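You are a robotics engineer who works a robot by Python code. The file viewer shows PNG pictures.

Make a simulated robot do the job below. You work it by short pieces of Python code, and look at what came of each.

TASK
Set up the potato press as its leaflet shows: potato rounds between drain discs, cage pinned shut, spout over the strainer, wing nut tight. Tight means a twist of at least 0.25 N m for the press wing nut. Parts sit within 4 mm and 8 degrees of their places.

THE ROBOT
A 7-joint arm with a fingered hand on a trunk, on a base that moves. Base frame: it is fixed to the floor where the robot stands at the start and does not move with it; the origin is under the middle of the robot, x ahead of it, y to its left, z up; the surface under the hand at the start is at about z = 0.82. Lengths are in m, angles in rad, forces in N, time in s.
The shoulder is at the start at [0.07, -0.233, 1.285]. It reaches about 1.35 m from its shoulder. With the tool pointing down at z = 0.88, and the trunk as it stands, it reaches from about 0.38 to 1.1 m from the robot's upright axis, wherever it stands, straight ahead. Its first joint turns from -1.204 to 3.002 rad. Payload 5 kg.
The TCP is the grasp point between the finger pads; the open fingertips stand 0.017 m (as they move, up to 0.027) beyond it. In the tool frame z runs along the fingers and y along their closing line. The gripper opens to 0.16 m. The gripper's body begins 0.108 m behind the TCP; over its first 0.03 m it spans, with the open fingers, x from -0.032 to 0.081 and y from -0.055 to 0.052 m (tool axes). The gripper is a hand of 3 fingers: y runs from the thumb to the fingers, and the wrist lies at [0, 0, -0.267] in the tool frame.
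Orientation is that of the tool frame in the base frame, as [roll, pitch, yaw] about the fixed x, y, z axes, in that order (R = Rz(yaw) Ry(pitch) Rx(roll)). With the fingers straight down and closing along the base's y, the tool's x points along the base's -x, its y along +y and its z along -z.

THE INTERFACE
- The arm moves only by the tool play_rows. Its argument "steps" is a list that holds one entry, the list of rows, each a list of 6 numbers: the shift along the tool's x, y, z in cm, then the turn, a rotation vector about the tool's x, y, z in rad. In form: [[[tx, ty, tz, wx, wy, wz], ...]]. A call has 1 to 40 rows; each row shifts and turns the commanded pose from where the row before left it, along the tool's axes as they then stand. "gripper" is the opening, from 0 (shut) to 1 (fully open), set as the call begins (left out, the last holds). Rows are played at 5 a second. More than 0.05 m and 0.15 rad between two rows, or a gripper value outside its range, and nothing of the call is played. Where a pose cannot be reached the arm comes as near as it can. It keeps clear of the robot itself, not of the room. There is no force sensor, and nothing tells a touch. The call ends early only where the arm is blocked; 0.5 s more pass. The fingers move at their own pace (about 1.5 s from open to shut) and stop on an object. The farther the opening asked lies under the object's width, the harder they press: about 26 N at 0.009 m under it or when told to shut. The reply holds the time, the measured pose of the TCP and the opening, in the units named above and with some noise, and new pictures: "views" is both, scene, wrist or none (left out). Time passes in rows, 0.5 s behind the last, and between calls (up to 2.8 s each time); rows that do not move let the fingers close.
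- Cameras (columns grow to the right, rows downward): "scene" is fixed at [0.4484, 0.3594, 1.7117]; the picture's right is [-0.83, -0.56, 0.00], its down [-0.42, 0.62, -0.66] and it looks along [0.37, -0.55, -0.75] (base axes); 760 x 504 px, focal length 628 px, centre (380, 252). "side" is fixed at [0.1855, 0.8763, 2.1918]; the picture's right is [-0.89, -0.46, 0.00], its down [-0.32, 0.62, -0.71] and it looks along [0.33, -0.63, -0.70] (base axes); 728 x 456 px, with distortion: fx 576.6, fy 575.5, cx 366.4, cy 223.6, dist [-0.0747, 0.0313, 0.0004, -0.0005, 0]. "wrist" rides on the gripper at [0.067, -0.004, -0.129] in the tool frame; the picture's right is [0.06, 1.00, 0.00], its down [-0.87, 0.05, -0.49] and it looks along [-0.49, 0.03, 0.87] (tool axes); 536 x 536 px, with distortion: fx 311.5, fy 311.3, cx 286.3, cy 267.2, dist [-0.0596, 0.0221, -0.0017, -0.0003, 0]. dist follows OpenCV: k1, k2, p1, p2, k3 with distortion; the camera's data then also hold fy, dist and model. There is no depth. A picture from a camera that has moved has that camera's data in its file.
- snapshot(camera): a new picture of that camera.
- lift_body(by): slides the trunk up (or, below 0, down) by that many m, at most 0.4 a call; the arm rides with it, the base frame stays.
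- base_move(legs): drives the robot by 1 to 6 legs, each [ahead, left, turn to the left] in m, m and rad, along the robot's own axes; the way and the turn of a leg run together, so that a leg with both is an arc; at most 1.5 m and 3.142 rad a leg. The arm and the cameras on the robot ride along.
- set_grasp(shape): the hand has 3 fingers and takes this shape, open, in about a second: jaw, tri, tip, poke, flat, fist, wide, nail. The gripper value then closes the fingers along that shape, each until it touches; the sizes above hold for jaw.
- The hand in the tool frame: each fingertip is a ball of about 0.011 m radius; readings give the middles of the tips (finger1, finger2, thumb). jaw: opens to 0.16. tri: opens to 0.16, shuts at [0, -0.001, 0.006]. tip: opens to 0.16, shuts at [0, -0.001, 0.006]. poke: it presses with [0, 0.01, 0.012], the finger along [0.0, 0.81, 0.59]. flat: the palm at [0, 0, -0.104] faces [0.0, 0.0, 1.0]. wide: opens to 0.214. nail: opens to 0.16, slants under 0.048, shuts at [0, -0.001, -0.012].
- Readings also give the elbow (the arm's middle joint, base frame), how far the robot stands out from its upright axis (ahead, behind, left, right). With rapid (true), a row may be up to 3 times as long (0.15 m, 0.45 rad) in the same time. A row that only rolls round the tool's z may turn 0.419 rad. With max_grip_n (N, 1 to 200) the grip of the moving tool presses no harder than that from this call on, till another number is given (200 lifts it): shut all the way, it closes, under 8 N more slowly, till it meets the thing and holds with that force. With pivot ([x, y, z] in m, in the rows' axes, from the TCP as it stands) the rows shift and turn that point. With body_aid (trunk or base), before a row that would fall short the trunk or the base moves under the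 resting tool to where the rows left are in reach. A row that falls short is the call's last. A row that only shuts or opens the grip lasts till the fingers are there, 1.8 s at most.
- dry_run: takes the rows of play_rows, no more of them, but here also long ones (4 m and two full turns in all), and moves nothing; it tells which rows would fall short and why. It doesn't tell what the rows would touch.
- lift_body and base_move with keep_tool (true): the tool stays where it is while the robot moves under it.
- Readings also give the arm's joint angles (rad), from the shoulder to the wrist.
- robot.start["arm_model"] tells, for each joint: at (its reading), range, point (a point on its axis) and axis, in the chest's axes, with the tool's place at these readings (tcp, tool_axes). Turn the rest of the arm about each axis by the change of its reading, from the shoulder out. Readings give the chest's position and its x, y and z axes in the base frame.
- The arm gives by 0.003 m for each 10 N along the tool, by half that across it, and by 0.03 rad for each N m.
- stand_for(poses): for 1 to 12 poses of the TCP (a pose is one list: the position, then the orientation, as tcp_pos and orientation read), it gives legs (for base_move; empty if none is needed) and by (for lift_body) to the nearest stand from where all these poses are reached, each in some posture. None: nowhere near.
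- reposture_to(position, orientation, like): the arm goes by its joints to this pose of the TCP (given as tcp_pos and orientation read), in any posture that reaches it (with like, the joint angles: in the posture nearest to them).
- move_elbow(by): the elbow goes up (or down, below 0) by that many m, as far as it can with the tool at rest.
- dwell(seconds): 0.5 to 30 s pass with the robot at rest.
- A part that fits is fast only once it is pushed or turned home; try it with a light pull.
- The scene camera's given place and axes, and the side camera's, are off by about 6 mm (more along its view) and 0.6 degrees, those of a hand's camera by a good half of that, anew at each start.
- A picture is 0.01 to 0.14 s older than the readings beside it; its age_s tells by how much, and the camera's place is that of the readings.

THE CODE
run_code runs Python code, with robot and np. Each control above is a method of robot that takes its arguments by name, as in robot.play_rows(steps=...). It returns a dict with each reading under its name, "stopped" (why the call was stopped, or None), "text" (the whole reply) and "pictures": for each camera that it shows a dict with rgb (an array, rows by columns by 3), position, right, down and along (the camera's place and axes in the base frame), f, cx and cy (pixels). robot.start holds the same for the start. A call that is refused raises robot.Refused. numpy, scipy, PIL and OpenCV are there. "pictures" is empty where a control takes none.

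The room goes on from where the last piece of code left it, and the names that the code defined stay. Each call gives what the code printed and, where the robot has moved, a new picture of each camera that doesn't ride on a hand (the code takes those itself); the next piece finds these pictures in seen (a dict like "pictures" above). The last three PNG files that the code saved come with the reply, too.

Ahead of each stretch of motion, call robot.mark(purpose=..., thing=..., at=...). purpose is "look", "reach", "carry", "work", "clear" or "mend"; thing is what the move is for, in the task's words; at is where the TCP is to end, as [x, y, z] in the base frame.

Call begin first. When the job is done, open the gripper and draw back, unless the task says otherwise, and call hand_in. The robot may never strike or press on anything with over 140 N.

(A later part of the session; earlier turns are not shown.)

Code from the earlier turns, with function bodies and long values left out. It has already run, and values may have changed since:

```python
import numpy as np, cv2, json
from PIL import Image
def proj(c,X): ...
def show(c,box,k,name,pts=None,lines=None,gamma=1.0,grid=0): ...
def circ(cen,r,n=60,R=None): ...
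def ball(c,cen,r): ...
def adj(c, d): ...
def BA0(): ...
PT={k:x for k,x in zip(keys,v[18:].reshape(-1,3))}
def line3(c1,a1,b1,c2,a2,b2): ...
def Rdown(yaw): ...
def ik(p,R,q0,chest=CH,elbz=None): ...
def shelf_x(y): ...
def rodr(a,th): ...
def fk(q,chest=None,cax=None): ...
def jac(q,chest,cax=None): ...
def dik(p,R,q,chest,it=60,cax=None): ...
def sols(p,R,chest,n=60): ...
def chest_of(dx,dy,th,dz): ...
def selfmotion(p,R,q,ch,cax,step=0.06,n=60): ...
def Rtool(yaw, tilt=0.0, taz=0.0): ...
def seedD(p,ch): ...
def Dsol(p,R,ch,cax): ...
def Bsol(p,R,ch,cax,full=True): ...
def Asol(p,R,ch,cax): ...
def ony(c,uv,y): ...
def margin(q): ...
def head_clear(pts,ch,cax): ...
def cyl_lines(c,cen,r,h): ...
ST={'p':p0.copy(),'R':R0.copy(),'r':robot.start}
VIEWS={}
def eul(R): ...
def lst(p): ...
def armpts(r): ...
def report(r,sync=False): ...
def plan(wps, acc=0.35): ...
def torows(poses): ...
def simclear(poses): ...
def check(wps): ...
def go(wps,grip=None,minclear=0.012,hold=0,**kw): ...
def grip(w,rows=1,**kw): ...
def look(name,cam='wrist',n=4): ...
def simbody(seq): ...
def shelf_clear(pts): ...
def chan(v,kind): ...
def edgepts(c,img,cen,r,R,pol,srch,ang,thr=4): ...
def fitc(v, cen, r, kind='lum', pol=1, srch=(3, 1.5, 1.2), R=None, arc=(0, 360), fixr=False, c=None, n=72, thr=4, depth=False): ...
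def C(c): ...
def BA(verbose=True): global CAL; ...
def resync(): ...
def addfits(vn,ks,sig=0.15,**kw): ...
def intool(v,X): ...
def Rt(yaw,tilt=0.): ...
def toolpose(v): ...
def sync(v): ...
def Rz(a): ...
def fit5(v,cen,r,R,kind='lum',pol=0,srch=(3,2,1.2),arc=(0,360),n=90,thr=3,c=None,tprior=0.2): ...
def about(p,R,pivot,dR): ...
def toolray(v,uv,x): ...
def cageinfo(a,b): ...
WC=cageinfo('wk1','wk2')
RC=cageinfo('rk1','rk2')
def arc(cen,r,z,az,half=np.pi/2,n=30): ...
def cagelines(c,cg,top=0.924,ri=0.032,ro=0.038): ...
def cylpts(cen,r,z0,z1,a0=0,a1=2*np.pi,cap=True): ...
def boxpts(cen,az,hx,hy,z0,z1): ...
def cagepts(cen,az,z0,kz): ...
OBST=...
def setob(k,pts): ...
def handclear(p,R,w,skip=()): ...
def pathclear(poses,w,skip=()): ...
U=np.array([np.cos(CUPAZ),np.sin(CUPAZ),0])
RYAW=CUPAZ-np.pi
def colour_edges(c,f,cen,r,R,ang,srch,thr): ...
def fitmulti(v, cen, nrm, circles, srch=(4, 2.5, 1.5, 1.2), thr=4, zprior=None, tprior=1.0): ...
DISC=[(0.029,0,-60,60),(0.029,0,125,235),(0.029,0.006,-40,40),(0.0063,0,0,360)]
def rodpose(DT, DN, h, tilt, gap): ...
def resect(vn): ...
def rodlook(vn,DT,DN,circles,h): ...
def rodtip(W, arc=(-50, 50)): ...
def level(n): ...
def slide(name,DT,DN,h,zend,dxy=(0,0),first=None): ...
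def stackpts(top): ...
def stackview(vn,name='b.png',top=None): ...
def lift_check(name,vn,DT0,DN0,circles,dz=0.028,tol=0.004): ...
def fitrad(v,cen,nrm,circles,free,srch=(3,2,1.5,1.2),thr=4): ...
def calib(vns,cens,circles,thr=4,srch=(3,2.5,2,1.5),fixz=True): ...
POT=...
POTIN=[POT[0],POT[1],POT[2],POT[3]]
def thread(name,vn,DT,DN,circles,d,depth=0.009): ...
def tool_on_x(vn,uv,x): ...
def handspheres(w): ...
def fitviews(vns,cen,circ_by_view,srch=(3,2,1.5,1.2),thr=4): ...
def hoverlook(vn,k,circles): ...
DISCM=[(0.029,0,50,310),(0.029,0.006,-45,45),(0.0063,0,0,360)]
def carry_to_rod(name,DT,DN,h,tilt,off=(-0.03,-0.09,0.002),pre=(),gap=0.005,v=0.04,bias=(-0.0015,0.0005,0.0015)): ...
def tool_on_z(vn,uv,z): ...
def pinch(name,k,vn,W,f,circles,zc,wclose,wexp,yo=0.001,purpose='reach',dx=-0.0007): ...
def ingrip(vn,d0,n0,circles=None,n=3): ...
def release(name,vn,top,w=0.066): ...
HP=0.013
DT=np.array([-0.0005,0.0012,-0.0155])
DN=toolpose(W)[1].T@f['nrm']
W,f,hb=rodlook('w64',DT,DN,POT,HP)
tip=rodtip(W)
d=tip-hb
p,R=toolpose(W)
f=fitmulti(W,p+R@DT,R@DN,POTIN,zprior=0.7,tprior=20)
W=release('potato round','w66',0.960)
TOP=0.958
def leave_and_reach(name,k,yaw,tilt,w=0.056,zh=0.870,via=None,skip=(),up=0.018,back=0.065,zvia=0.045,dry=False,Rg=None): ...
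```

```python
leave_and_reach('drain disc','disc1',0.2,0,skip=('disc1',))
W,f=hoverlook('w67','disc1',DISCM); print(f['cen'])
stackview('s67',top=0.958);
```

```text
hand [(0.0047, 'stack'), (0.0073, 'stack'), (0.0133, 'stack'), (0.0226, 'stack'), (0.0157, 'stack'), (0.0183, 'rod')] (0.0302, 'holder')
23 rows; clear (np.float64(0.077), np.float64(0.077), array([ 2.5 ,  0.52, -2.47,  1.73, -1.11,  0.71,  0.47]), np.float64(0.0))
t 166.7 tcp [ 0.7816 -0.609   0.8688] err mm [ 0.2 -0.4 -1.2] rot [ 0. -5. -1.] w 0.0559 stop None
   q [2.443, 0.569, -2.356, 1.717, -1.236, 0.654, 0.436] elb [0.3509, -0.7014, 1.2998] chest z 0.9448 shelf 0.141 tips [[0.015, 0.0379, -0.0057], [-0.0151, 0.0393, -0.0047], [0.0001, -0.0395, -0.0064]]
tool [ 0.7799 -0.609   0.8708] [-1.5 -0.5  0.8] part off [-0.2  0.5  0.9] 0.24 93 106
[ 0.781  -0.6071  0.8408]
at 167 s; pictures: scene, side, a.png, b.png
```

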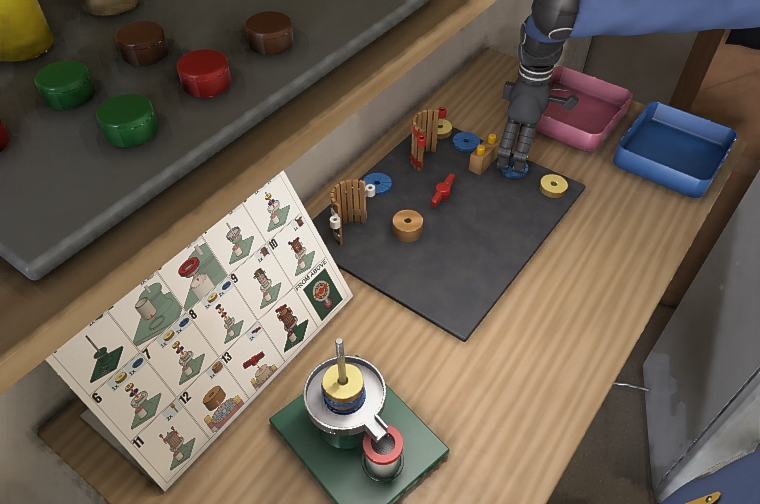

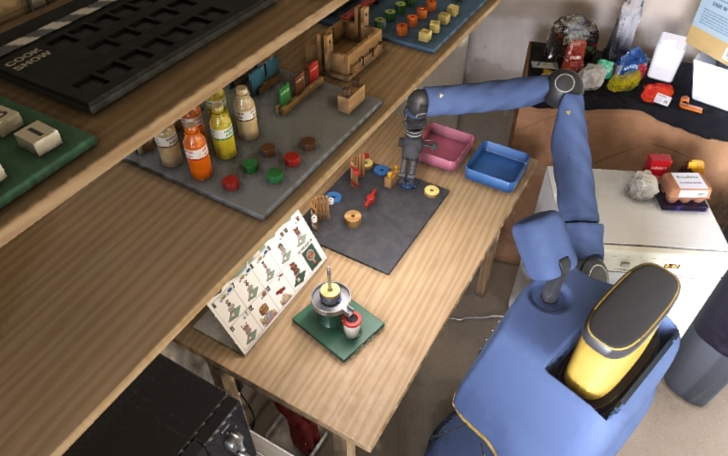

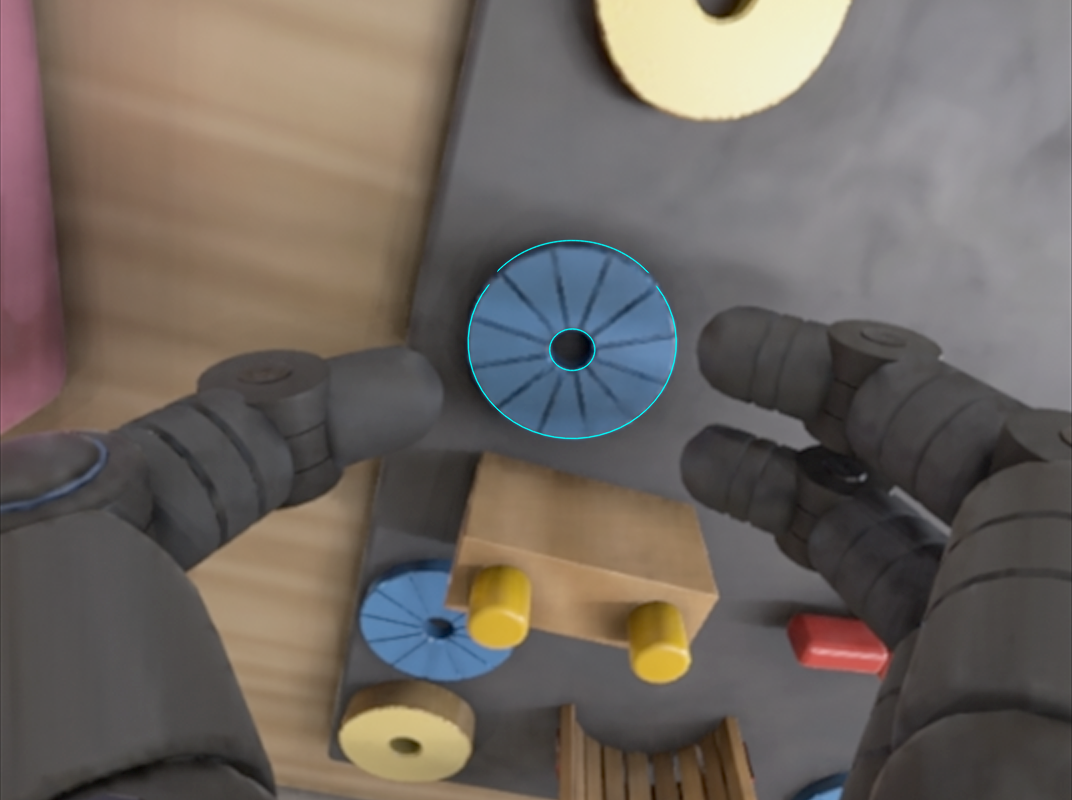

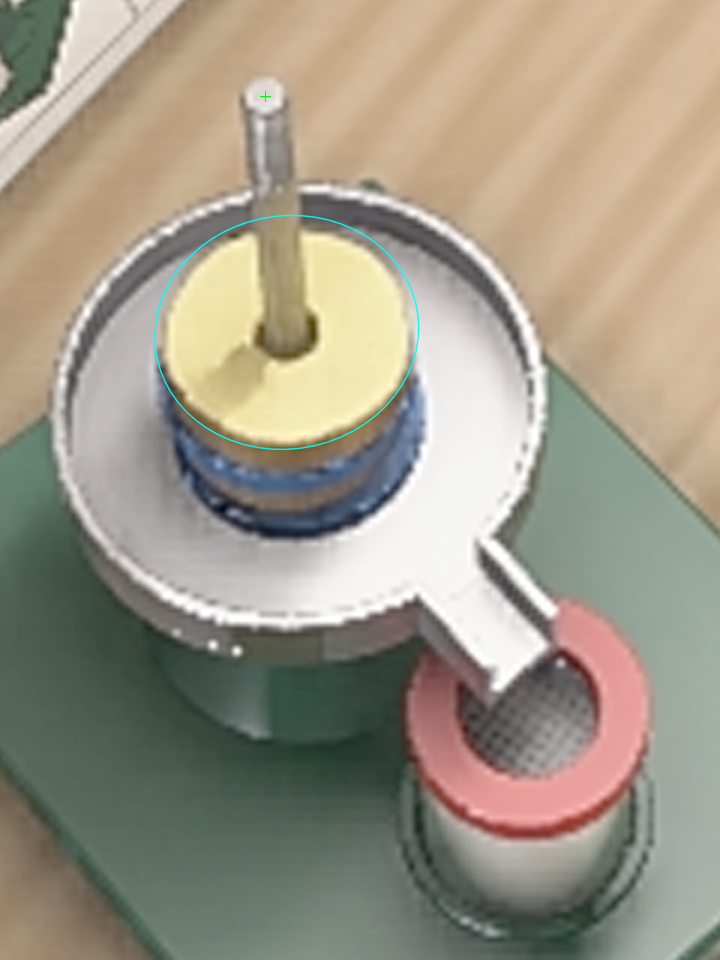

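```python
def tipsum(r): T=np.array(r['fingertips']); return round((T[0,1]+T[1,1])/2-T[2,1],4)
def pickdisc(k,n,W,f,zc=0.8327,N=9,yo=0.0013):
    name='drain disc'; sync(W); Rg=ST['R'].copy(); cen=np.r_[f['cen'][:2],0.840]
    tgt=np.r_[cen[:2],zc]-np.r_[Rg[:2,1],0]*yo
    robot.mark(purpose='reach',thing=name,at=lst(tgt))
    go([(np.r_[tgt[:2],0.848],Rg,0.015),(tgt,Rg,0.007)])
    r=grip(0.036,rows=4,max_grip_n=5); print('sum',tipsum(r))
    D1,N1,f,im1=ingrip(f'w{n}',[(0.0003,0.0013,-0.006),(0.002,0.0013,-0.006),(-0.002,0.0013,-0.006)],[Rg.T@[0,0,1.]]*3)
    Image.fromarray(im1).save('a.png')
    if abs(r['width']-0.049)>0.003 or f['n']<60: return False,D1,N1
    p=ST['p'].copy(); robot.mark(purpose='carry',thing=name,at=lst(PT['rodtop']+[0,0,0.005]))
    r=go([(p+[0,0,0.004],Rg,0.0013),(p+[0,0,0.016],Rg,0.005)],max_grip_n=N); print('sum',tipsum(r))
    DT,DN,f,im2=ingrip(f'w{n+1}',[D1,D1+[0,-0.001,0.002]],[N1,N1+[0,-0.1,0]])
    Image.fromarray(np.hstack([im1,im2])).save('a.png')
    return f['n']>60 and abs(r['width']-0.048)<0.003,DT,DN
ok,DT,DN=pickdisc('disc1',68,W,f); print(ok)
```

```text
5 rows; clear (np.float64(0.145), np.float64(0.145), array([ 2.4 ,  0.58, -2.36,  1.74, -1.2 ,  0.61,  0.46]), np.float64(0.0))
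t 168.2 tcp [ 0.7817 -0.6089  0.8387] err mm [ 0.5 -0.5  6. ] rot [-1. -7. -0.] w 0.0555 stop None
   q [2.402, 0.583, -2.349, 1.738, -1.211, 0.604, 0.461] elb [0.3583, -0.7141, 1.284] chest z 0.9451 shelf 0.162 tips [[0.015, 0.0379, -0.0057], [-0.0147, 0.038, -0.0056], [-0.0004, -0.0397, -0.007]]
t 169.1 tcp [ 0.7815 -0.6103  0.8343] err mm [ 0.3 -1.9  1.6] rot [-1. -7. -0.] w 0.0491 stop None
   q [2.4, 0.585, -2.349, 1.742, -1.21, 0.6, 0.463] elb [0.3578, -0.7141, 1.281] chest z 0.9429 shelf 0.166 tips [[0.0153, 0.0348, -0.0115], [-0.0148, 0.0337, -0.0106], [0.0003, -0.0381, -0.0098]]
sum 0.0724
w68 tcp [ 0.7835 -0.6094  0.8341] [ 0.0007  0.0008 -0.0048] [-0.003 -0.002 -1.   ] 0.29 78 99 thumb edge [-0.0282 -0.0047] f1 -0.0049 f2 -0.0048
6 rows; clear (np.float64(0.155), np.float64(0.155), array([ 2.41,  0.58, -2.35,  1.73, -1.23,  0.63,  0.45]), np.float64(0.0))
t 170.6 tcp [ 0.781  -0.6093  0.8465] err mm [-0.2 -0.9 -2.2] rot [ 3. -7. -3.] w 0.0491 stop None
   q [2.41, 0.583, -2.344, 1.731, -1.223, 0.618, 0.452] elb [0.3588, -0.7097, 1.2873] chest z 0.9428 shelf 0.158 tips [[0.0153, 0.0348, -0.0115], [-0.0148, 0.0337, -0.0106], [0.0003, -0.0353, -0.0104]]
sum 0.0696
w69 tcp [ 0.7824 -0.6103  0.8467] [ 0.0011  0.0014 -0.0056] [-0.013  0.054 -0.998] 0.3 76 96 thumb edge [-0.0275 -0.0071] f1 -0.0043 f2 -0.004
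True
at 171 s; pictures: scene, side, a.png
```

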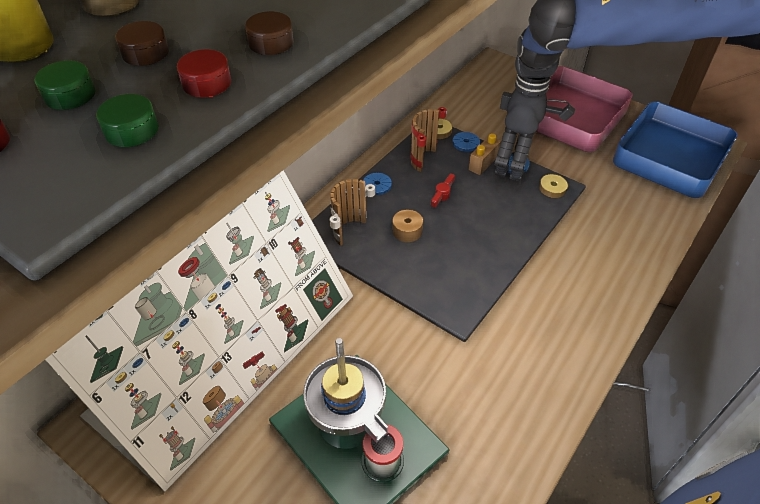

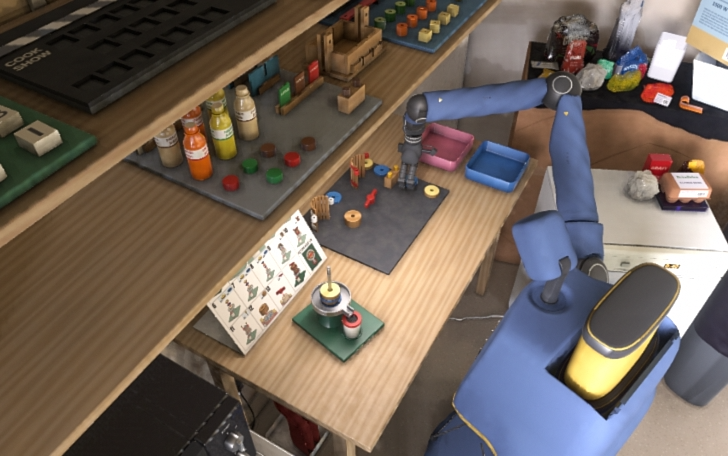

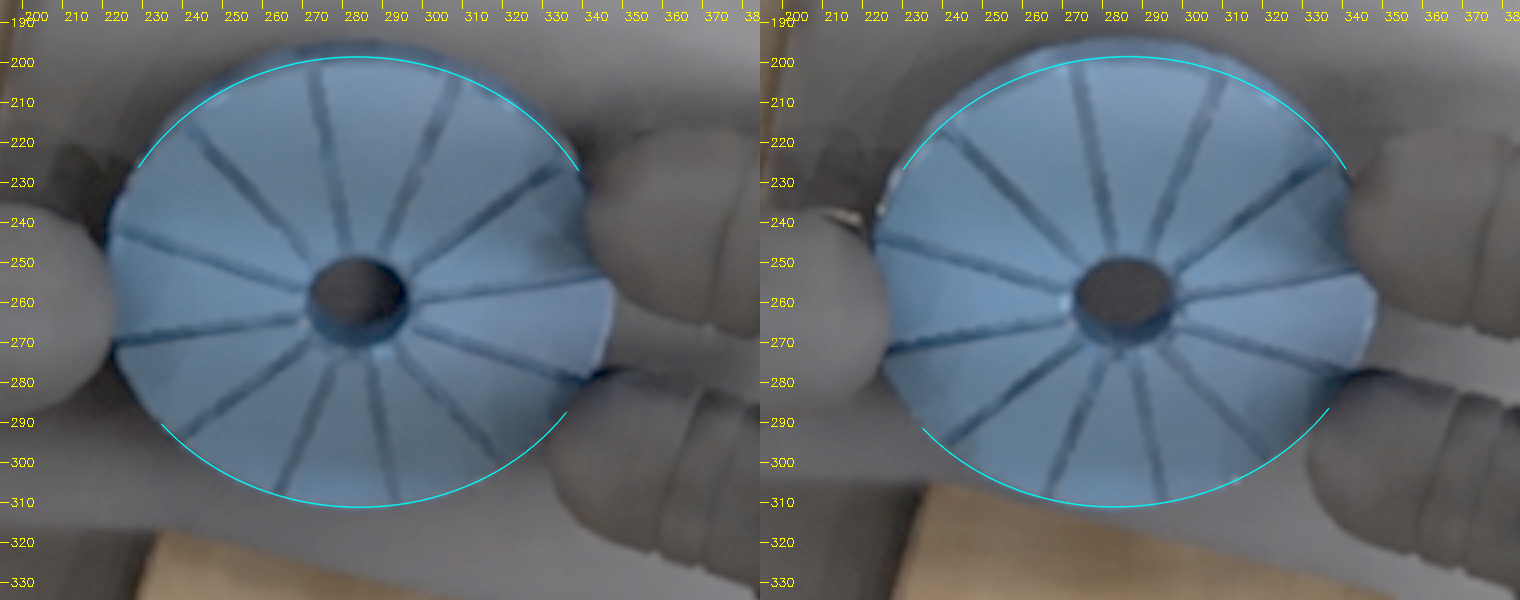

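```python
D2,N2,f,im=ingrip('w70',[DT],[DN]); assert np.linalg.norm(D2-DT)<0.001
setob('disc1',None); sync(VIEWS['w70']); DT=DT+[-0.0005,0,0.001]
carry_to_rod('drain disc',DT,DN,0.006,8,off=(-0.012,-0.075,0.002),pre=[(ST['p']+[-0.008,0.012,0.022],ST['R'],0.010,0.02),([0.735,-0.33,0.90],Rt(0.0,2),0.038,0.12)],v=0.035)
W,f,hb=rodlook('w71',DT,DN,DISC,0.006); tip=rodtip(W)
if tip is not None: print('d',((tip-hb)*1000).round(1))
```

```text
w70 tcp [ 0.7824 -0.6103  0.8467] [ 0.0011  0.0015 -0.0057] [-0.017  0.053 -0.998] 0.3 71 89 thumb edge [-0.0275 -0.0072] f1 -0.0045 f2 -0.0041
hand (0.0307, 'holder', 0)
26 rows; clear (np.float64(0.031), np.float64(0.021), array([ 2.58, -0.08, -1.68,  1.6 , -1.23,  0.84,  1.75]), np.float64(0.0))
t 176.2 tcp [0.7329 0.0364 1.0603] err mm [1.7 1.  1.1] rot [2. 1. 2.] w 0.0471 stop None
   q [2.573, -0.08, -1.676, 1.607, -1.234, 0.84, 1.754] elb [0.4439, -0.3517, 1.4109] chest z 0.9439 shelf 0.03 tips [[0.0149, 0.0326, -0.0115], [-0.0149, 0.0327, -0.0112], [0.0003, -0.0353, -0.0104]]
tool [0.7331 0.0368 1.0617] [1.8 1.4 2.5]
part [0.7326 0.0374 1.0638] [-0.1756 -0.0307  0.984 ] 0.25 75 88 in tool [ 0.0003  0.0006 -0.0021] was [ 0.0006  0.0014 -0.0046] 
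underside - rod tip mm [1.1 1.4 6.6]
strainer off [-0.1  0.6  0. ] 51
tip off mm [0.7 0.7 0. ] 19 0.2
d [-0.4 -0.7 -6.6]
at 176 s; pictures: scene, side, a.png, b.png
```

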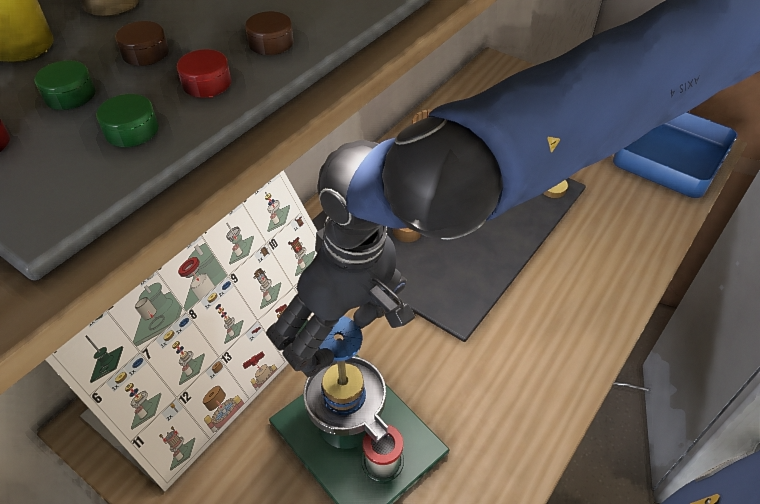

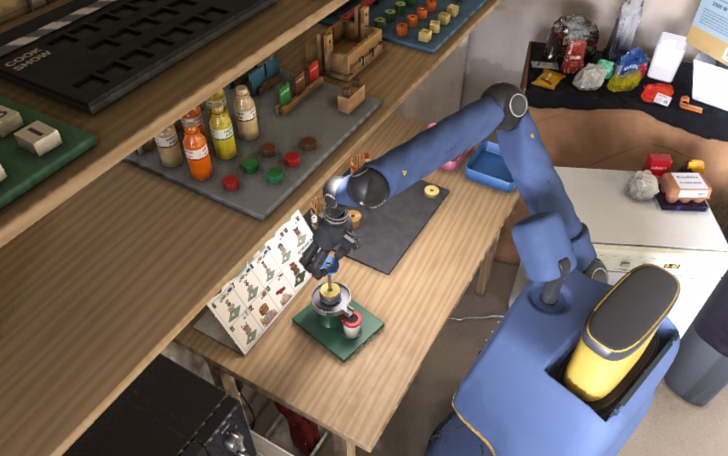

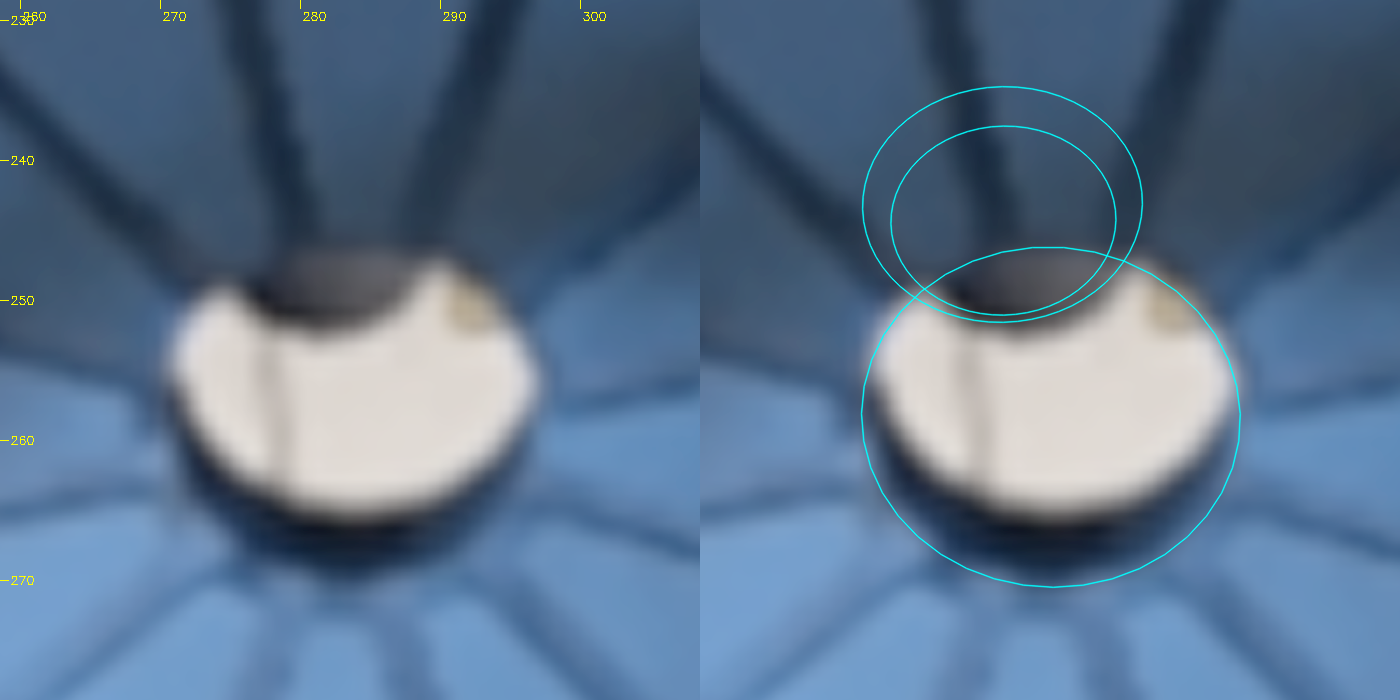

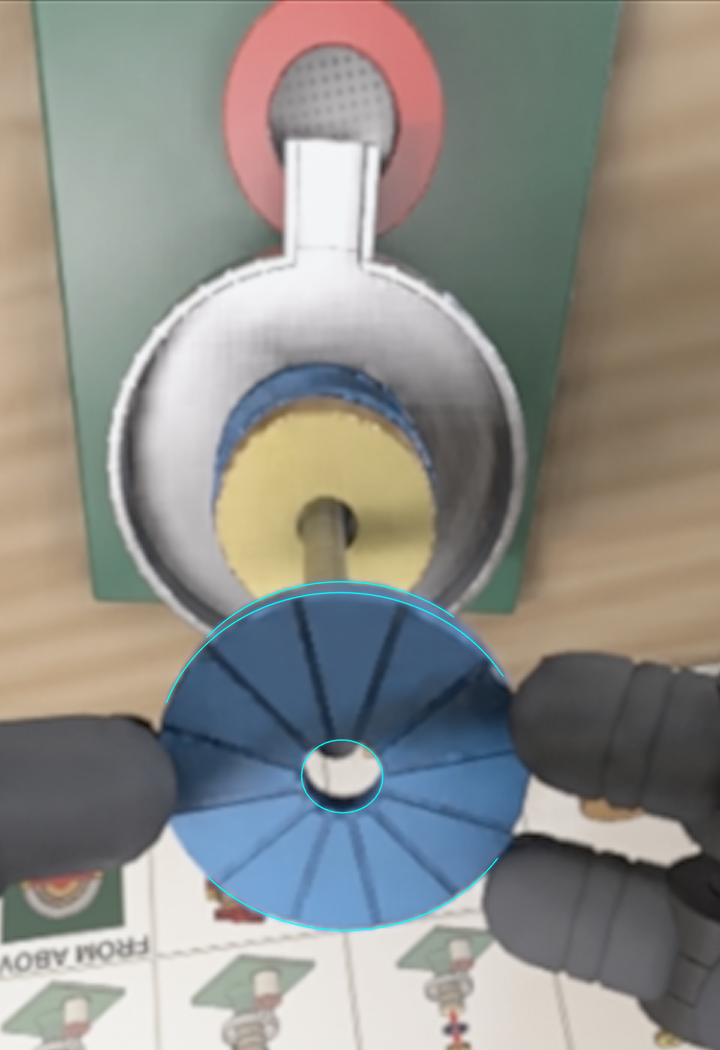

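```python
DT=np.array([0.0005,0.0006,-0.0028]); DN=toolpose(W)[1].T@f['nrm']
ok,W,f=thread('drain disc','w72',DT,DN,DISC,[0.0002,-0.0006,-0.007],depth=0.007); print(ok)
if ok:
    dz=toolpose(W)[0][2]-ST['p'][2]
    slide('drain disc',DT,DN,0.006,0.961-dz,dxy=(0.0005,0.0))
    W=release('drain disc','w73',0.963)
```

```text
4 rows; clear (np.float64(0.032), np.float64(0.023), array([ 2.55, -0.07, -1.67,  1.64, -1.22,  0.81,  1.78]), np.float64(0.0))
t 177.4 tcp [0.7336 0.0363 1.0468] err mm [2.2 1.5 1.6] rot [2. 1. 2.] w 0.0471 stop None
   q [2.555, -0.08, -1.67, 1.627, -1.227, 0.817, 1.773] elb [0.4485, -0.356, 1.4073] chest z 0.9439 shelf 0.036 tips [[0.0149, 0.0326, -0.0115], [-0.0149, 0.0327, -0.0112], [0.0003, -0.0353, -0.0104]]
in tool [ 0.0004  0.0006 -0.0024] [ 0.0188 -0.0188 -0.9996] 72 84 cmd err [2.2 1.9 2.7] cen [0.733  0.0374 1.0503]
True
9 rows; clear (np.float64(0.037), np.float64(0.028), array([ 2.44, -0.13, -1.72,  1.62, -1.22,  0.87,  1.77]), np.float64(0.0))
t 179.6 tcp [0.7316 0.037  0.962 ] err mm [-0.4  2.2  3.7] rot [-6. -4.  1.] w 0.0471 stop None
   q [2.489, -0.143, -1.772, 1.625, -1.157, 0.904, 1.784] elb [0.4879, -0.329, 1.3778] chest z 0.9442 shelf 0.076 tips [[0.0149, 0.0326, -0.0115], [-0.0151, 0.033, -0.0123], [0.0, -0.0362, -0.0119]]
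t 181.0 tcp [0.7316 0.0362 0.96  ] err mm [-0.4  1.4  1.7] rot [-6. -4.  1.] w 0.0661 stop None
   q [2.485, -0.143, -1.772, 1.628, -1.154, 0.901, 1.787] elb [0.4907, -0.3307, 1.3768] chest z 0.9441 shelf 0.076 tips [[0.0155, 0.0423, 0.0018], [-0.0151, 0.0437, 0.0018], [0.0004, -0.045, 0.0012]]
at 181 s; pictures: scene, side, c.png, a.png
```

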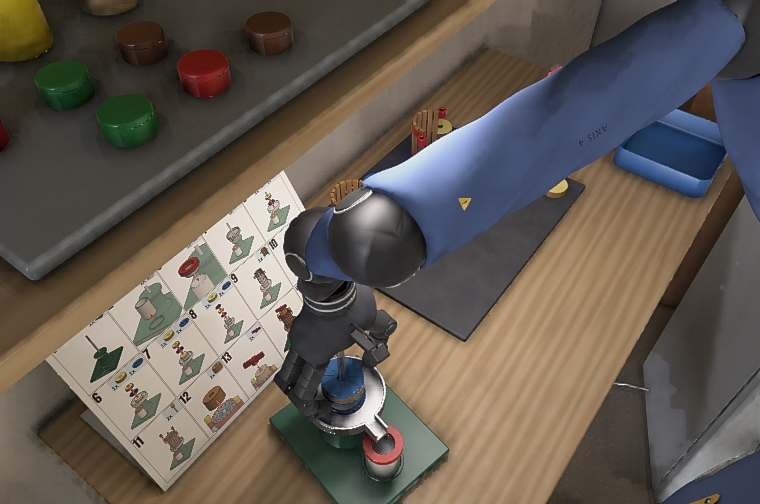

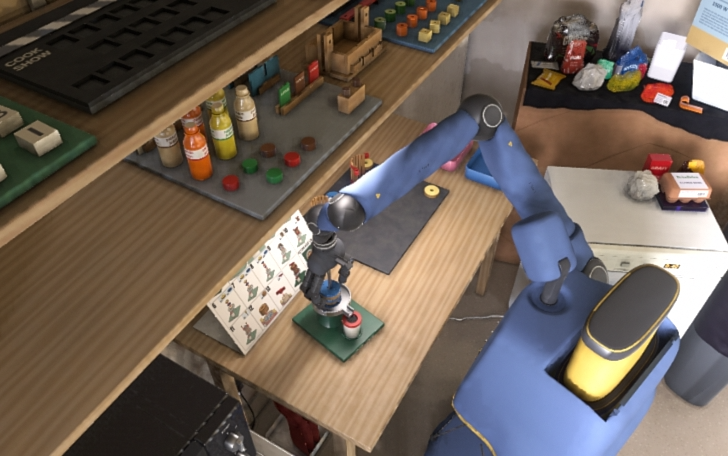

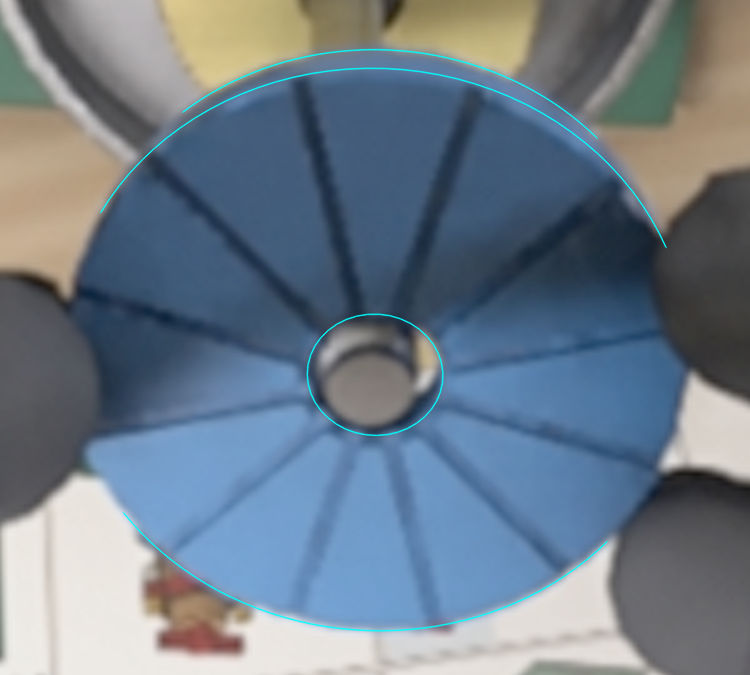

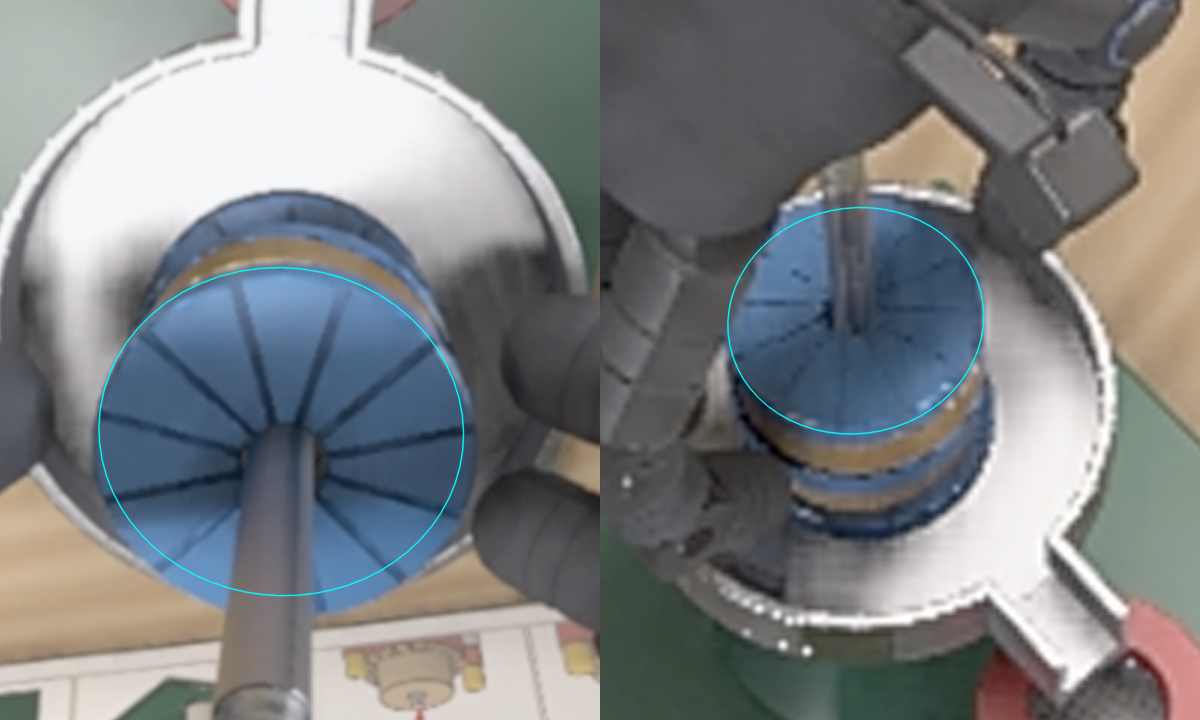

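```python
print(fitviews(['w73','s73'],[0.733,0.036,0.965],[[(0.029,0,70,160),(0.029,0,200,290)],[(0.029,0,80,165),(0.029,0.006,-30,40)]]))
TOP=0.965; setob('stack',stackpts(TOP)); sync(VIEWS['w73'])
leave_and_reach('potato round','potA',-0.35,0,w=0.055,zh=0.874,skip=('potA',))
W,f=hoverlook('w74','potA',POT); print(f['cen'])
HP=0.014; PT['potA'][2]=0.848
assert f['n']>50 and np.linalg.norm((f['cen']-PT['potA'])[:2])<0.004
ok,DT0,DN0=pinch('potato round','potA','w75',W,f,POT,0.8338,0.036,0.046,yo=0.0005,dx=0)
if ok:
    setob('potA',None)
    ok,DT,DN=lift_check('potato round','w76',DT0,DN0,POT,dz=0.02)
print(ok)
if ok:
    sync(VIEWS['w76'])
    carry_to_rod('potato round',DT,DN,HP,8,off=(-0.015,-0.09,0.002),pre=[(ST['p']+[0,0.02,0.03],ST['R'],0.02,0.04)],v=0.045,gap=0.004,bias=(-0.0018,-0.001,0.0))
    W,f,hb=rodlook('w77',DT,DN,POT,HP); tip=rodtip(W)
    if tip is not None: print('d',((tip-hb)*1000).round(1))
```

```text
(array([0.7335, 0.0368, 0.9667]), 0.24, 61)
hand [(0.0049, 'stack'), (0.0057, 'stack'), (0.0113, 'stack'), (0.0195, 'stack'), (0.0122, 'stack'), (0.0102, 'rod')] (0.0398, 'stack')
22 rows; clear (np.float64(0.07), np.float64(0.07), array([ 2.49,  0.73, -2.28,  1.92, -1.32,  0.6 ,  1.04]), np.float64(0.0))
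t 186.5 tcp [ 0.6889 -0.5993  0.8719] err mm [-0.9  0.9 -2.1] rot [1. 3. 0.] w 0.0549 stop None
   q [2.527, 0.698, -2.323, 1.93, -1.29, 0.618, 1.056] elb [0.2798, -0.7402, 1.2984] chest z 0.9439 shelf 0.156 tips [[0.0149, 0.0385, -0.0066], [-0.0141, 0.0381, -0.0072], [0.0002, -0.0391, -0.0076]]
tool [ 0.6903 -0.599   0.873 ] [ 0.5  1.2 -1. ] part off [-0.3  1.6  2.3] 0.21 55 79
[ 0.6899 -0.5977  0.8483]
5 rows; clear (np.float64(0.162), np.float64(0.162), array([ 2.48,  0.72, -2.33,  1.96, -1.25,  0.56,  1.09]), np.float64(0.0))
t 188.0 tcp [ 0.6879 -0.5988  0.8378] err mm [-1.8 -0.6  4. ] rot [-5.  4.  1.] w 0.0549 stop None
   q [2.482, 0.716, -2.32, 1.96, -1.264, 0.56, 1.086] elb [0.2882, -0.7538, 1.2757] chest z 0.944 shelf 0.184 tips [[0.0149, 0.0385, -0.0066], [-0.0141, 0.0381, -0.0072], [0.0006, -0.0395, -0.008]]
t 189.1 tcp [ 0.6889 -0.6008  0.8349] err mm [-0.8 -2.6  1.1] rot [ 1. -2.  0.] w 0.047 stop None
   q [2.484, 0.721, -2.323, 1.965, -1.255, 0.557, 1.091] elb [0.2863, -0.7541, 1.2761] chest z 0.9439 shelf 0.187 tips [[0.0154, 0.0321, -0.0117], [-0.0153, 0.0331, -0.0124], [0.0002, -0.0356, -0.0103]]
pinched [ 0.6901 -0.6006  0.8355] [ 0.6899 -0.5982  0.8478] [ 0.001   0.0022 -0.0123] [ 0.07    0.142  -0.9874] 44 49
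3 rows; clear (np.float64(0.171), np.float64(0.171), array([ 2.5 ,  0.71, -2.32,  1.95, -1.27,  0.59,  1.08]), np.float64(0.0))
t 190.2 tcp [ 0.6885 -0.6001  0.8564] err mm [-1.2 -1.9  2.6] rot [ 1. -2.  0.] w 0.046 stop None
   q [2.512, 0.71, -2.327, 1.95, -1.267, 0.588, 1.075] elb [0.2794, -0.7464, 1.2888] chest z 0.9441 shelf 0.169 tips [[0.0137, 0.0319, -0.0124], [-0.0153, 0.0331, -0.0124], [0.0001, -0.0367, -0.0108]]
in tool [-0.0006  0.0005 -0.0134] [ 0.0067  0.1043 -0.9945] 0.23 62 79 w 0.046
True
hand (0.0936, 'stack', 15)
22 rows; clear (np.float64(0.037), np.float64(0.024), array([ 2.59, -0.05, -1.71,  1.65, -1.11,  0.84,  1.84]), np.float64(0.0))
t 195.4 tcp [0.7305 0.0377 1.0531] err mm [ 0.2  1.4 -2.7] rot [ 3. -4. -1.] w 0.0459 stop None
   q [2.585, -0.042, -1.698, 1.67, -1.11, 0.82, 1.854] elb [0.4324, -0.3678, 1.4164] chest z 0.9446 shelf 0.04 tips [[0.0137, 0.0319, -0.0124], [-0.0153, 0.0331, -0.0124], [0.0001, -0.0367, -0.0108]]
tool [0.7307 0.0362 1.0546] [ 0.4 -0.1 -1.2]
part [0.7295 0.035  1.0677] [-0.1741 -0.0406  0.9839] 0.21 62 72 in tool [-0.0011 -0.0001 -0.0132] was [-0.0006  0.0005 -0.0134] 
underside - rod tip mm [-0.7 -0.7  2.7]
strainer off [ 0.9 -0.9  0. ] 54
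tip off mm [ 0.9 -0.9  0. ] 18 0.29
d [ 1.6 -0.3 -2.7]
at 195 s; pictures: scene, side, c.png, a.png, b.png
```

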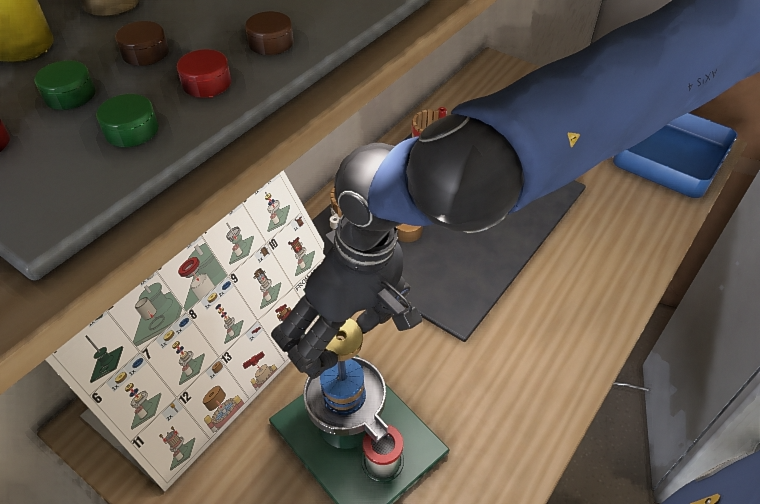

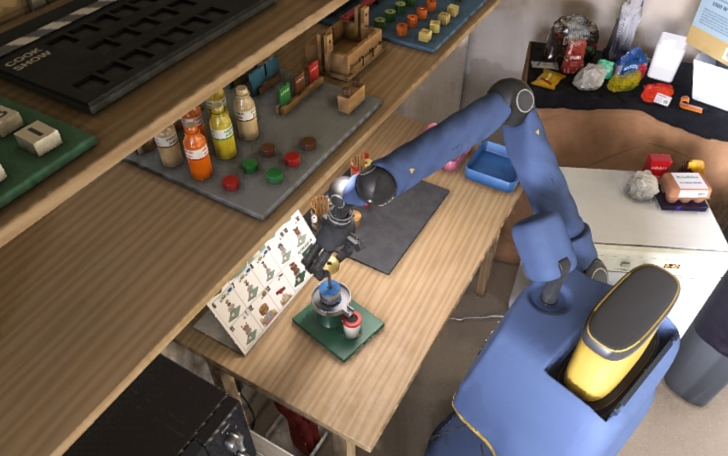

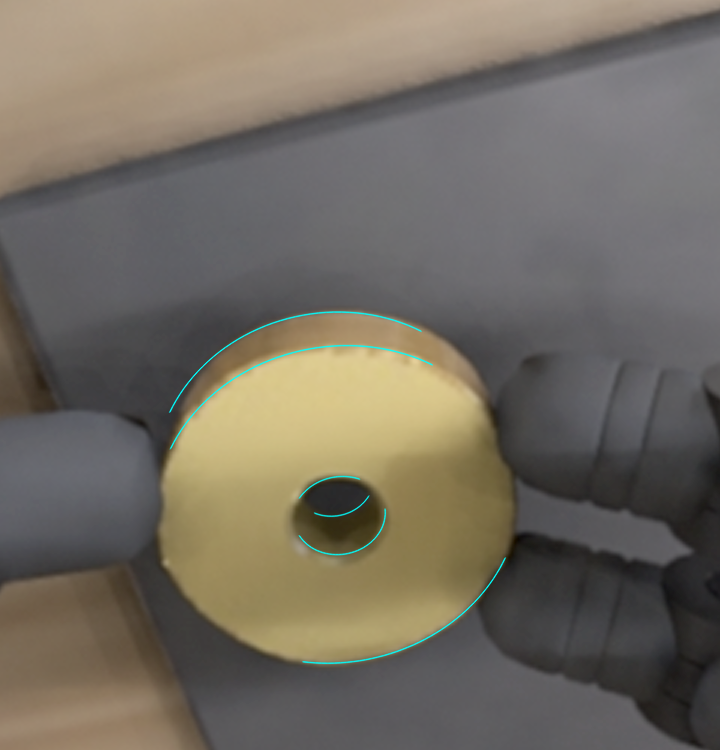

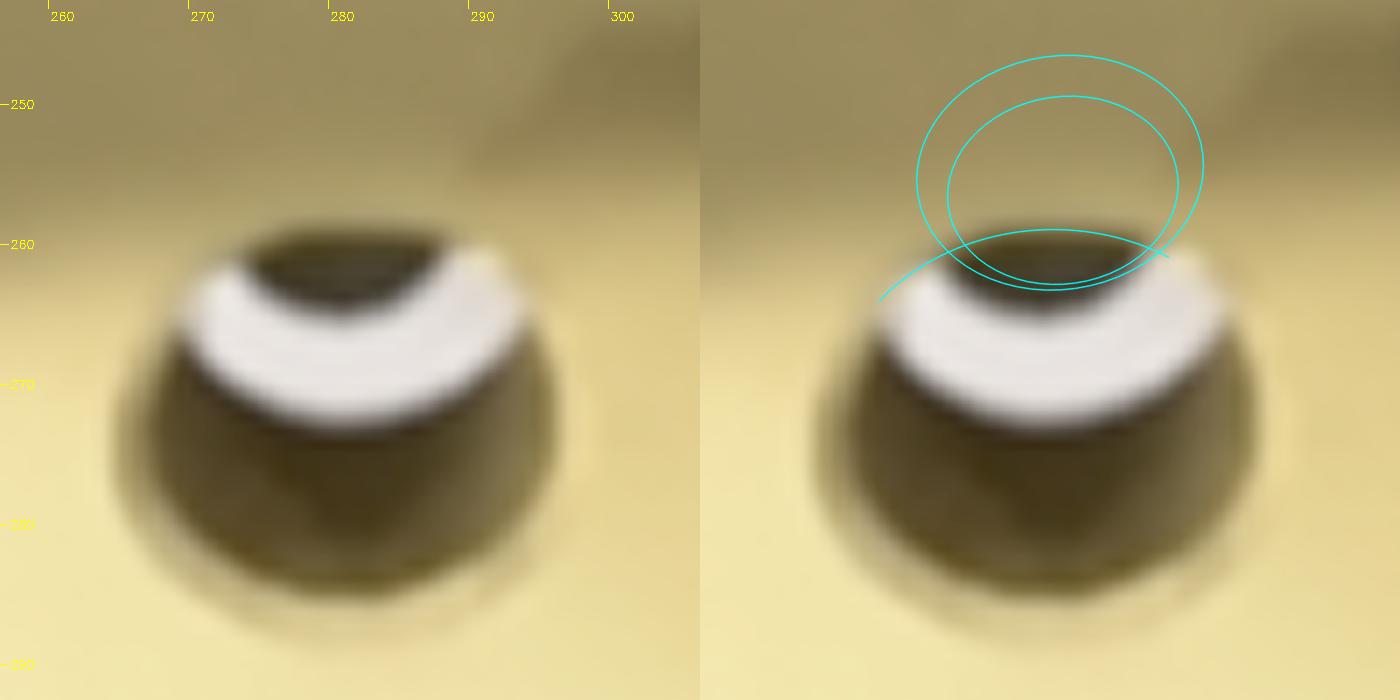

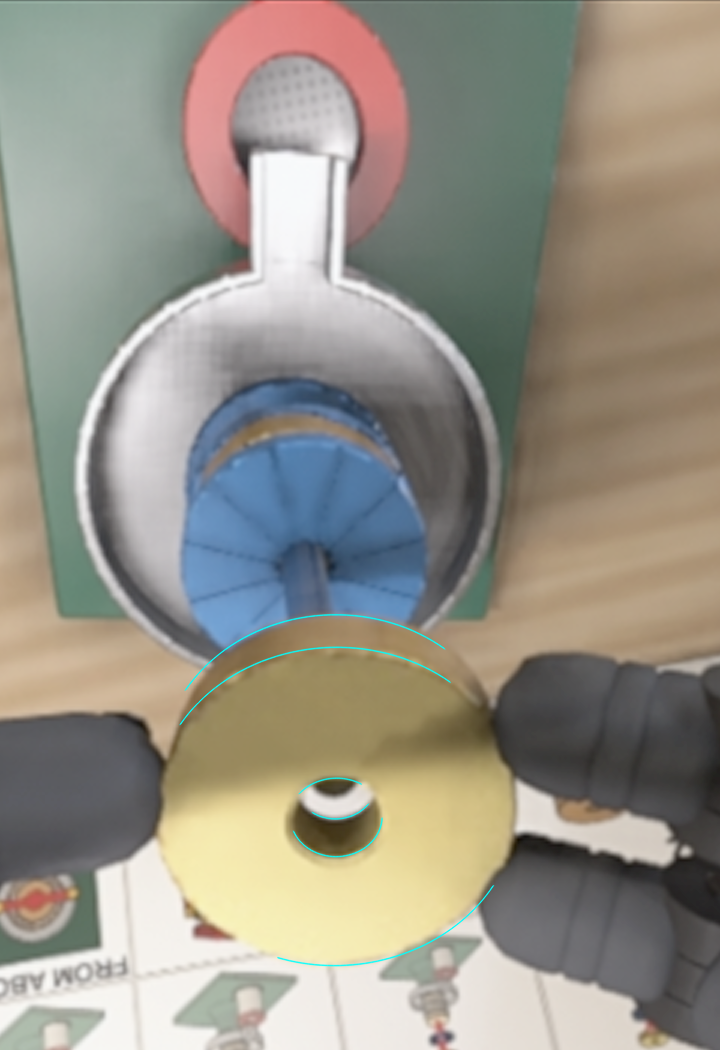

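```python
def slide(name,DT,DN,h,zend,dxy=(0,0),first=None,run=0.05,W=None):
    p=ST['p'].copy(); R=ST['R'].copy(); wps=[]
    if W is not None: zend=zend-(toolpose(W)[0][2]-p[2])
    if first is not None:
        d=np.array(first); wps=[(p+[d[0],d[1],d[2]*0.3],R,0.002,0.0003),(p+d+[0,0,-0.004],R,0.003)]; p=p+d+[0,0,-0.004]
    mid=p+R@(DT-DN*h/2); p2,R2=about(p,R,mid,level(R@DN)); p2=p2+[dxy[0],dxy[1],0]
    z1=max(p[2]-run,zend+0.005)
    wps+=[(np.r_[p2[:2],z1],R2,0.010),(np.r_[p2[:2],zend],R2,0.013)]
    robot.mark(purpose='carry',thing=name,at=lst(wps[-1][0])); go(wps)
DT=np.array([-0.001,0.0,-0.0135]); DN=toolpose(W)[1].T@f['nrm']; print(DN)
slide('potato round',DT,DN,HP,0.9685,dxy=(0.001,0.0),first=[0.0014,-0.0003,-0.003],run=0.04,W=W)
W=look('w78',n=2); p,R=toolpose(W); f=fitmulti(W,p+R@DT,R@DN,POTIN,zprior=0.7,tprior=20); print(p,intool(W,f['cen']),f['cen'],f['n'],f['tot'])
W=release('potato round','w79',0.981)
```

```text
[ 0.0159  0.0238 -0.9996]
12 rows; clear (np.float64(0.038), np.float64(0.024), array([ 2.48, -0.1 , -1.75,  1.66, -1.11,  0.88,  1.84]), np.float64(0.0))
t 198.1 tcp [0.7328 0.0365 0.9686] err mm [ 1.2  0.7 -1.1] rot [ 3. -6. -3.] w 0.0459 stop None
   q [2.48, -0.106, -1.752, 1.656, -1.115, 0.873, 1.838] elb [0.4838, -0.3512, 1.3753] chest z 0.9442 shelf 0.071 tips [[0.0137, 0.0319, -0.0124], [-0.0153, 0.0331, -0.0124], [0.0001, -0.0367, -0.0108]]
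[0.7336 0.0377 0.968 ] [-0.0007  0.0005 -0.0139] [0.7344 0.0376 0.9819] 43 52
t 199.7 tcp [0.7328 0.0364 0.9689] err mm [ 1.2  0.6 -0.8] rot [ 3. -6. -3.] w 0.0656 stop None
   q [2.48, -0.106, -1.752, 1.656, -1.115, 0.873, 1.838] elb [0.486, -0.3527, 1.3782] chest z 0.9442 shelf 0.071 tips [[0.0148, 0.0427, 0.0022], [-0.0146, 0.0444, 0.0013], [0.0003, -0.0442, -0.0001]]
at 200 s; pictures: scene, side, a.png
```

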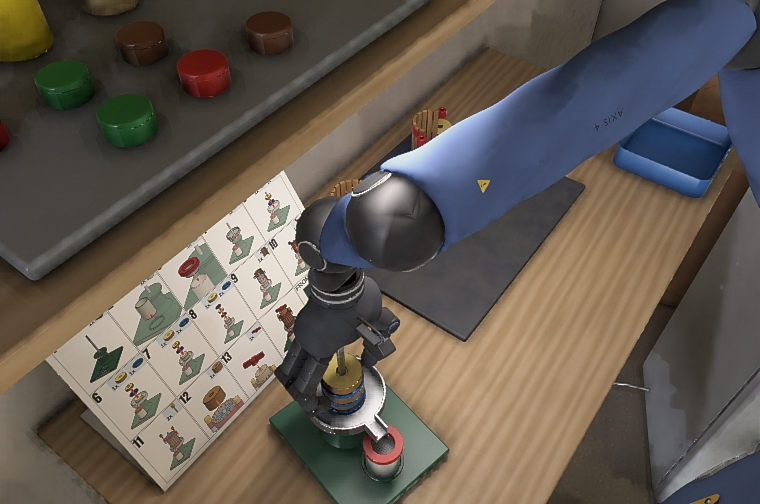

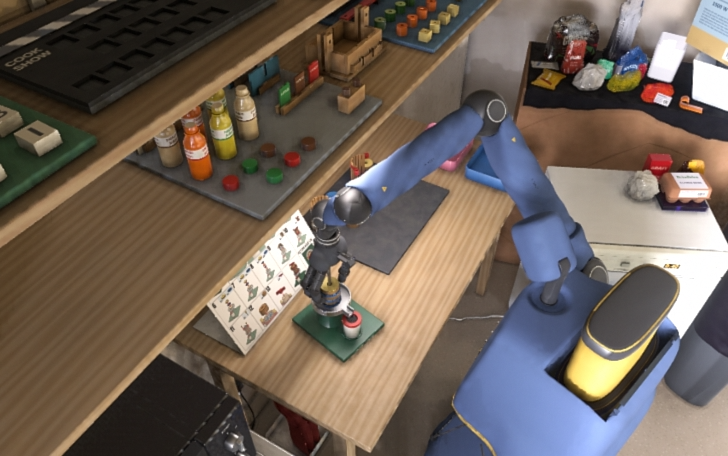

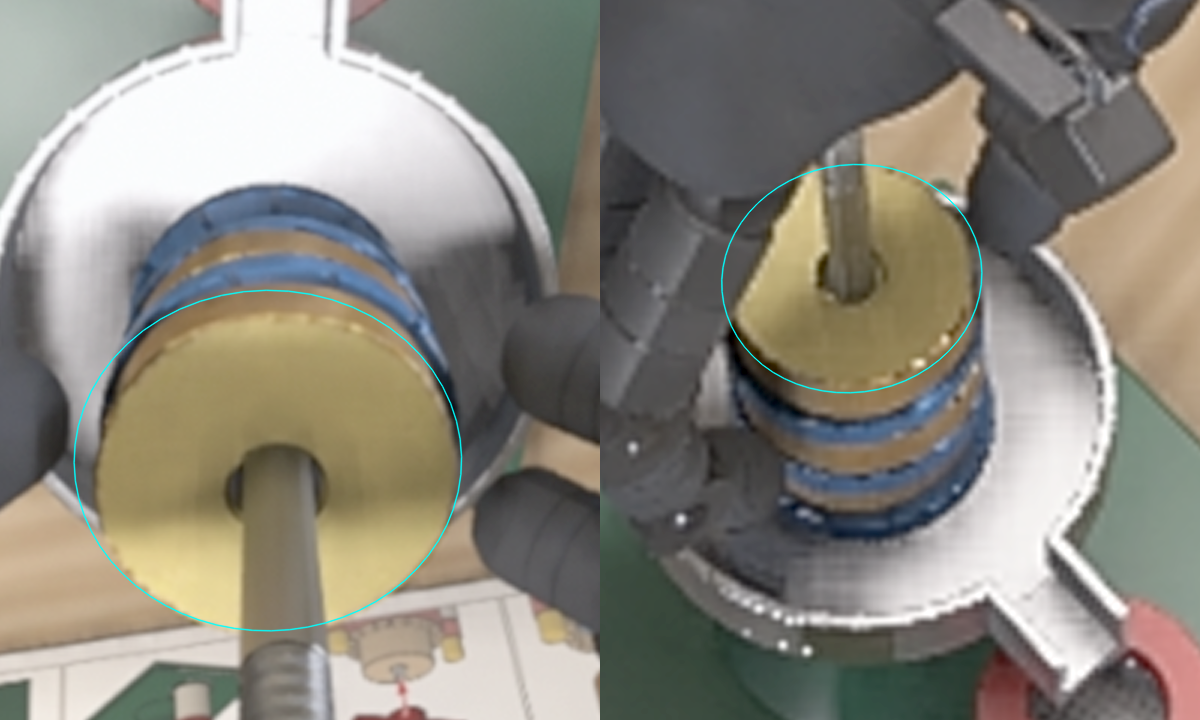

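```python
TOP=0.981; setob('stack',stackpts(TOP))
print({k:PT[k] for k in PT if k[:2] in('wk','rk','pi','WC','RC','ho','nu')}, WC, RC)
H=OBST['holder']; print(H.min(0),H.max(0))
for i,vn in enumerate(['w67','w60']):
    V=VIEWS[vn]; c=C(V); top=H[H[:,2]>H[:,2].max()-0.001]; Rk=OBST['rcage']; Rk=Rk[Rk[:,2]<0.836]
    box=(150,260,450,480) if i==0 else (280,300,480,500)
    show(V,box,4 if i==0 else 4,'ab'[i]+'.png',gamma=0.7,pts=proj(c,np.vstack([top[::2],Rk[::2]])),lines=[proj(c,circ(PT[k],r)) for k,r in [('disc2',0.029),('potD',0.027),('pin1',0.008),('pin2',0.008)]],grid=20)
```

```text
{'nut': array([ 0.861 , -0.4572,  0.8533]), 'pin1': array([ 0.8384, -0.6101,  0.8889]), 'pin2': array([ 0.8417, -0.5661,  0.889 ]), 'wk1': array([ 0.9418, -0.3272,  0.912 ]), 'wk2': array([ 0.9468, -0.2272,  0.9119]), 'rk1': array([ 0.9419, -0.5798,  0.9289]), 'rk2': array([ 0.929 , -0.4806,  0.9288])} (array([ 0.9442, -0.2771,  0.912 ]), np.float64(-0.050375724159172686), np.float64(0.1001390101536872)) (array([ 0.9354, -0.5301,  0.9288]), np.float64(0.12914241603850551), np.float64(0.09997817402770959))
[ 0.8254 -0.6268  0.834 ] [ 0.8586 -0.5511  0.872 ]
at 200 s; pictures: a.png, b.png
```

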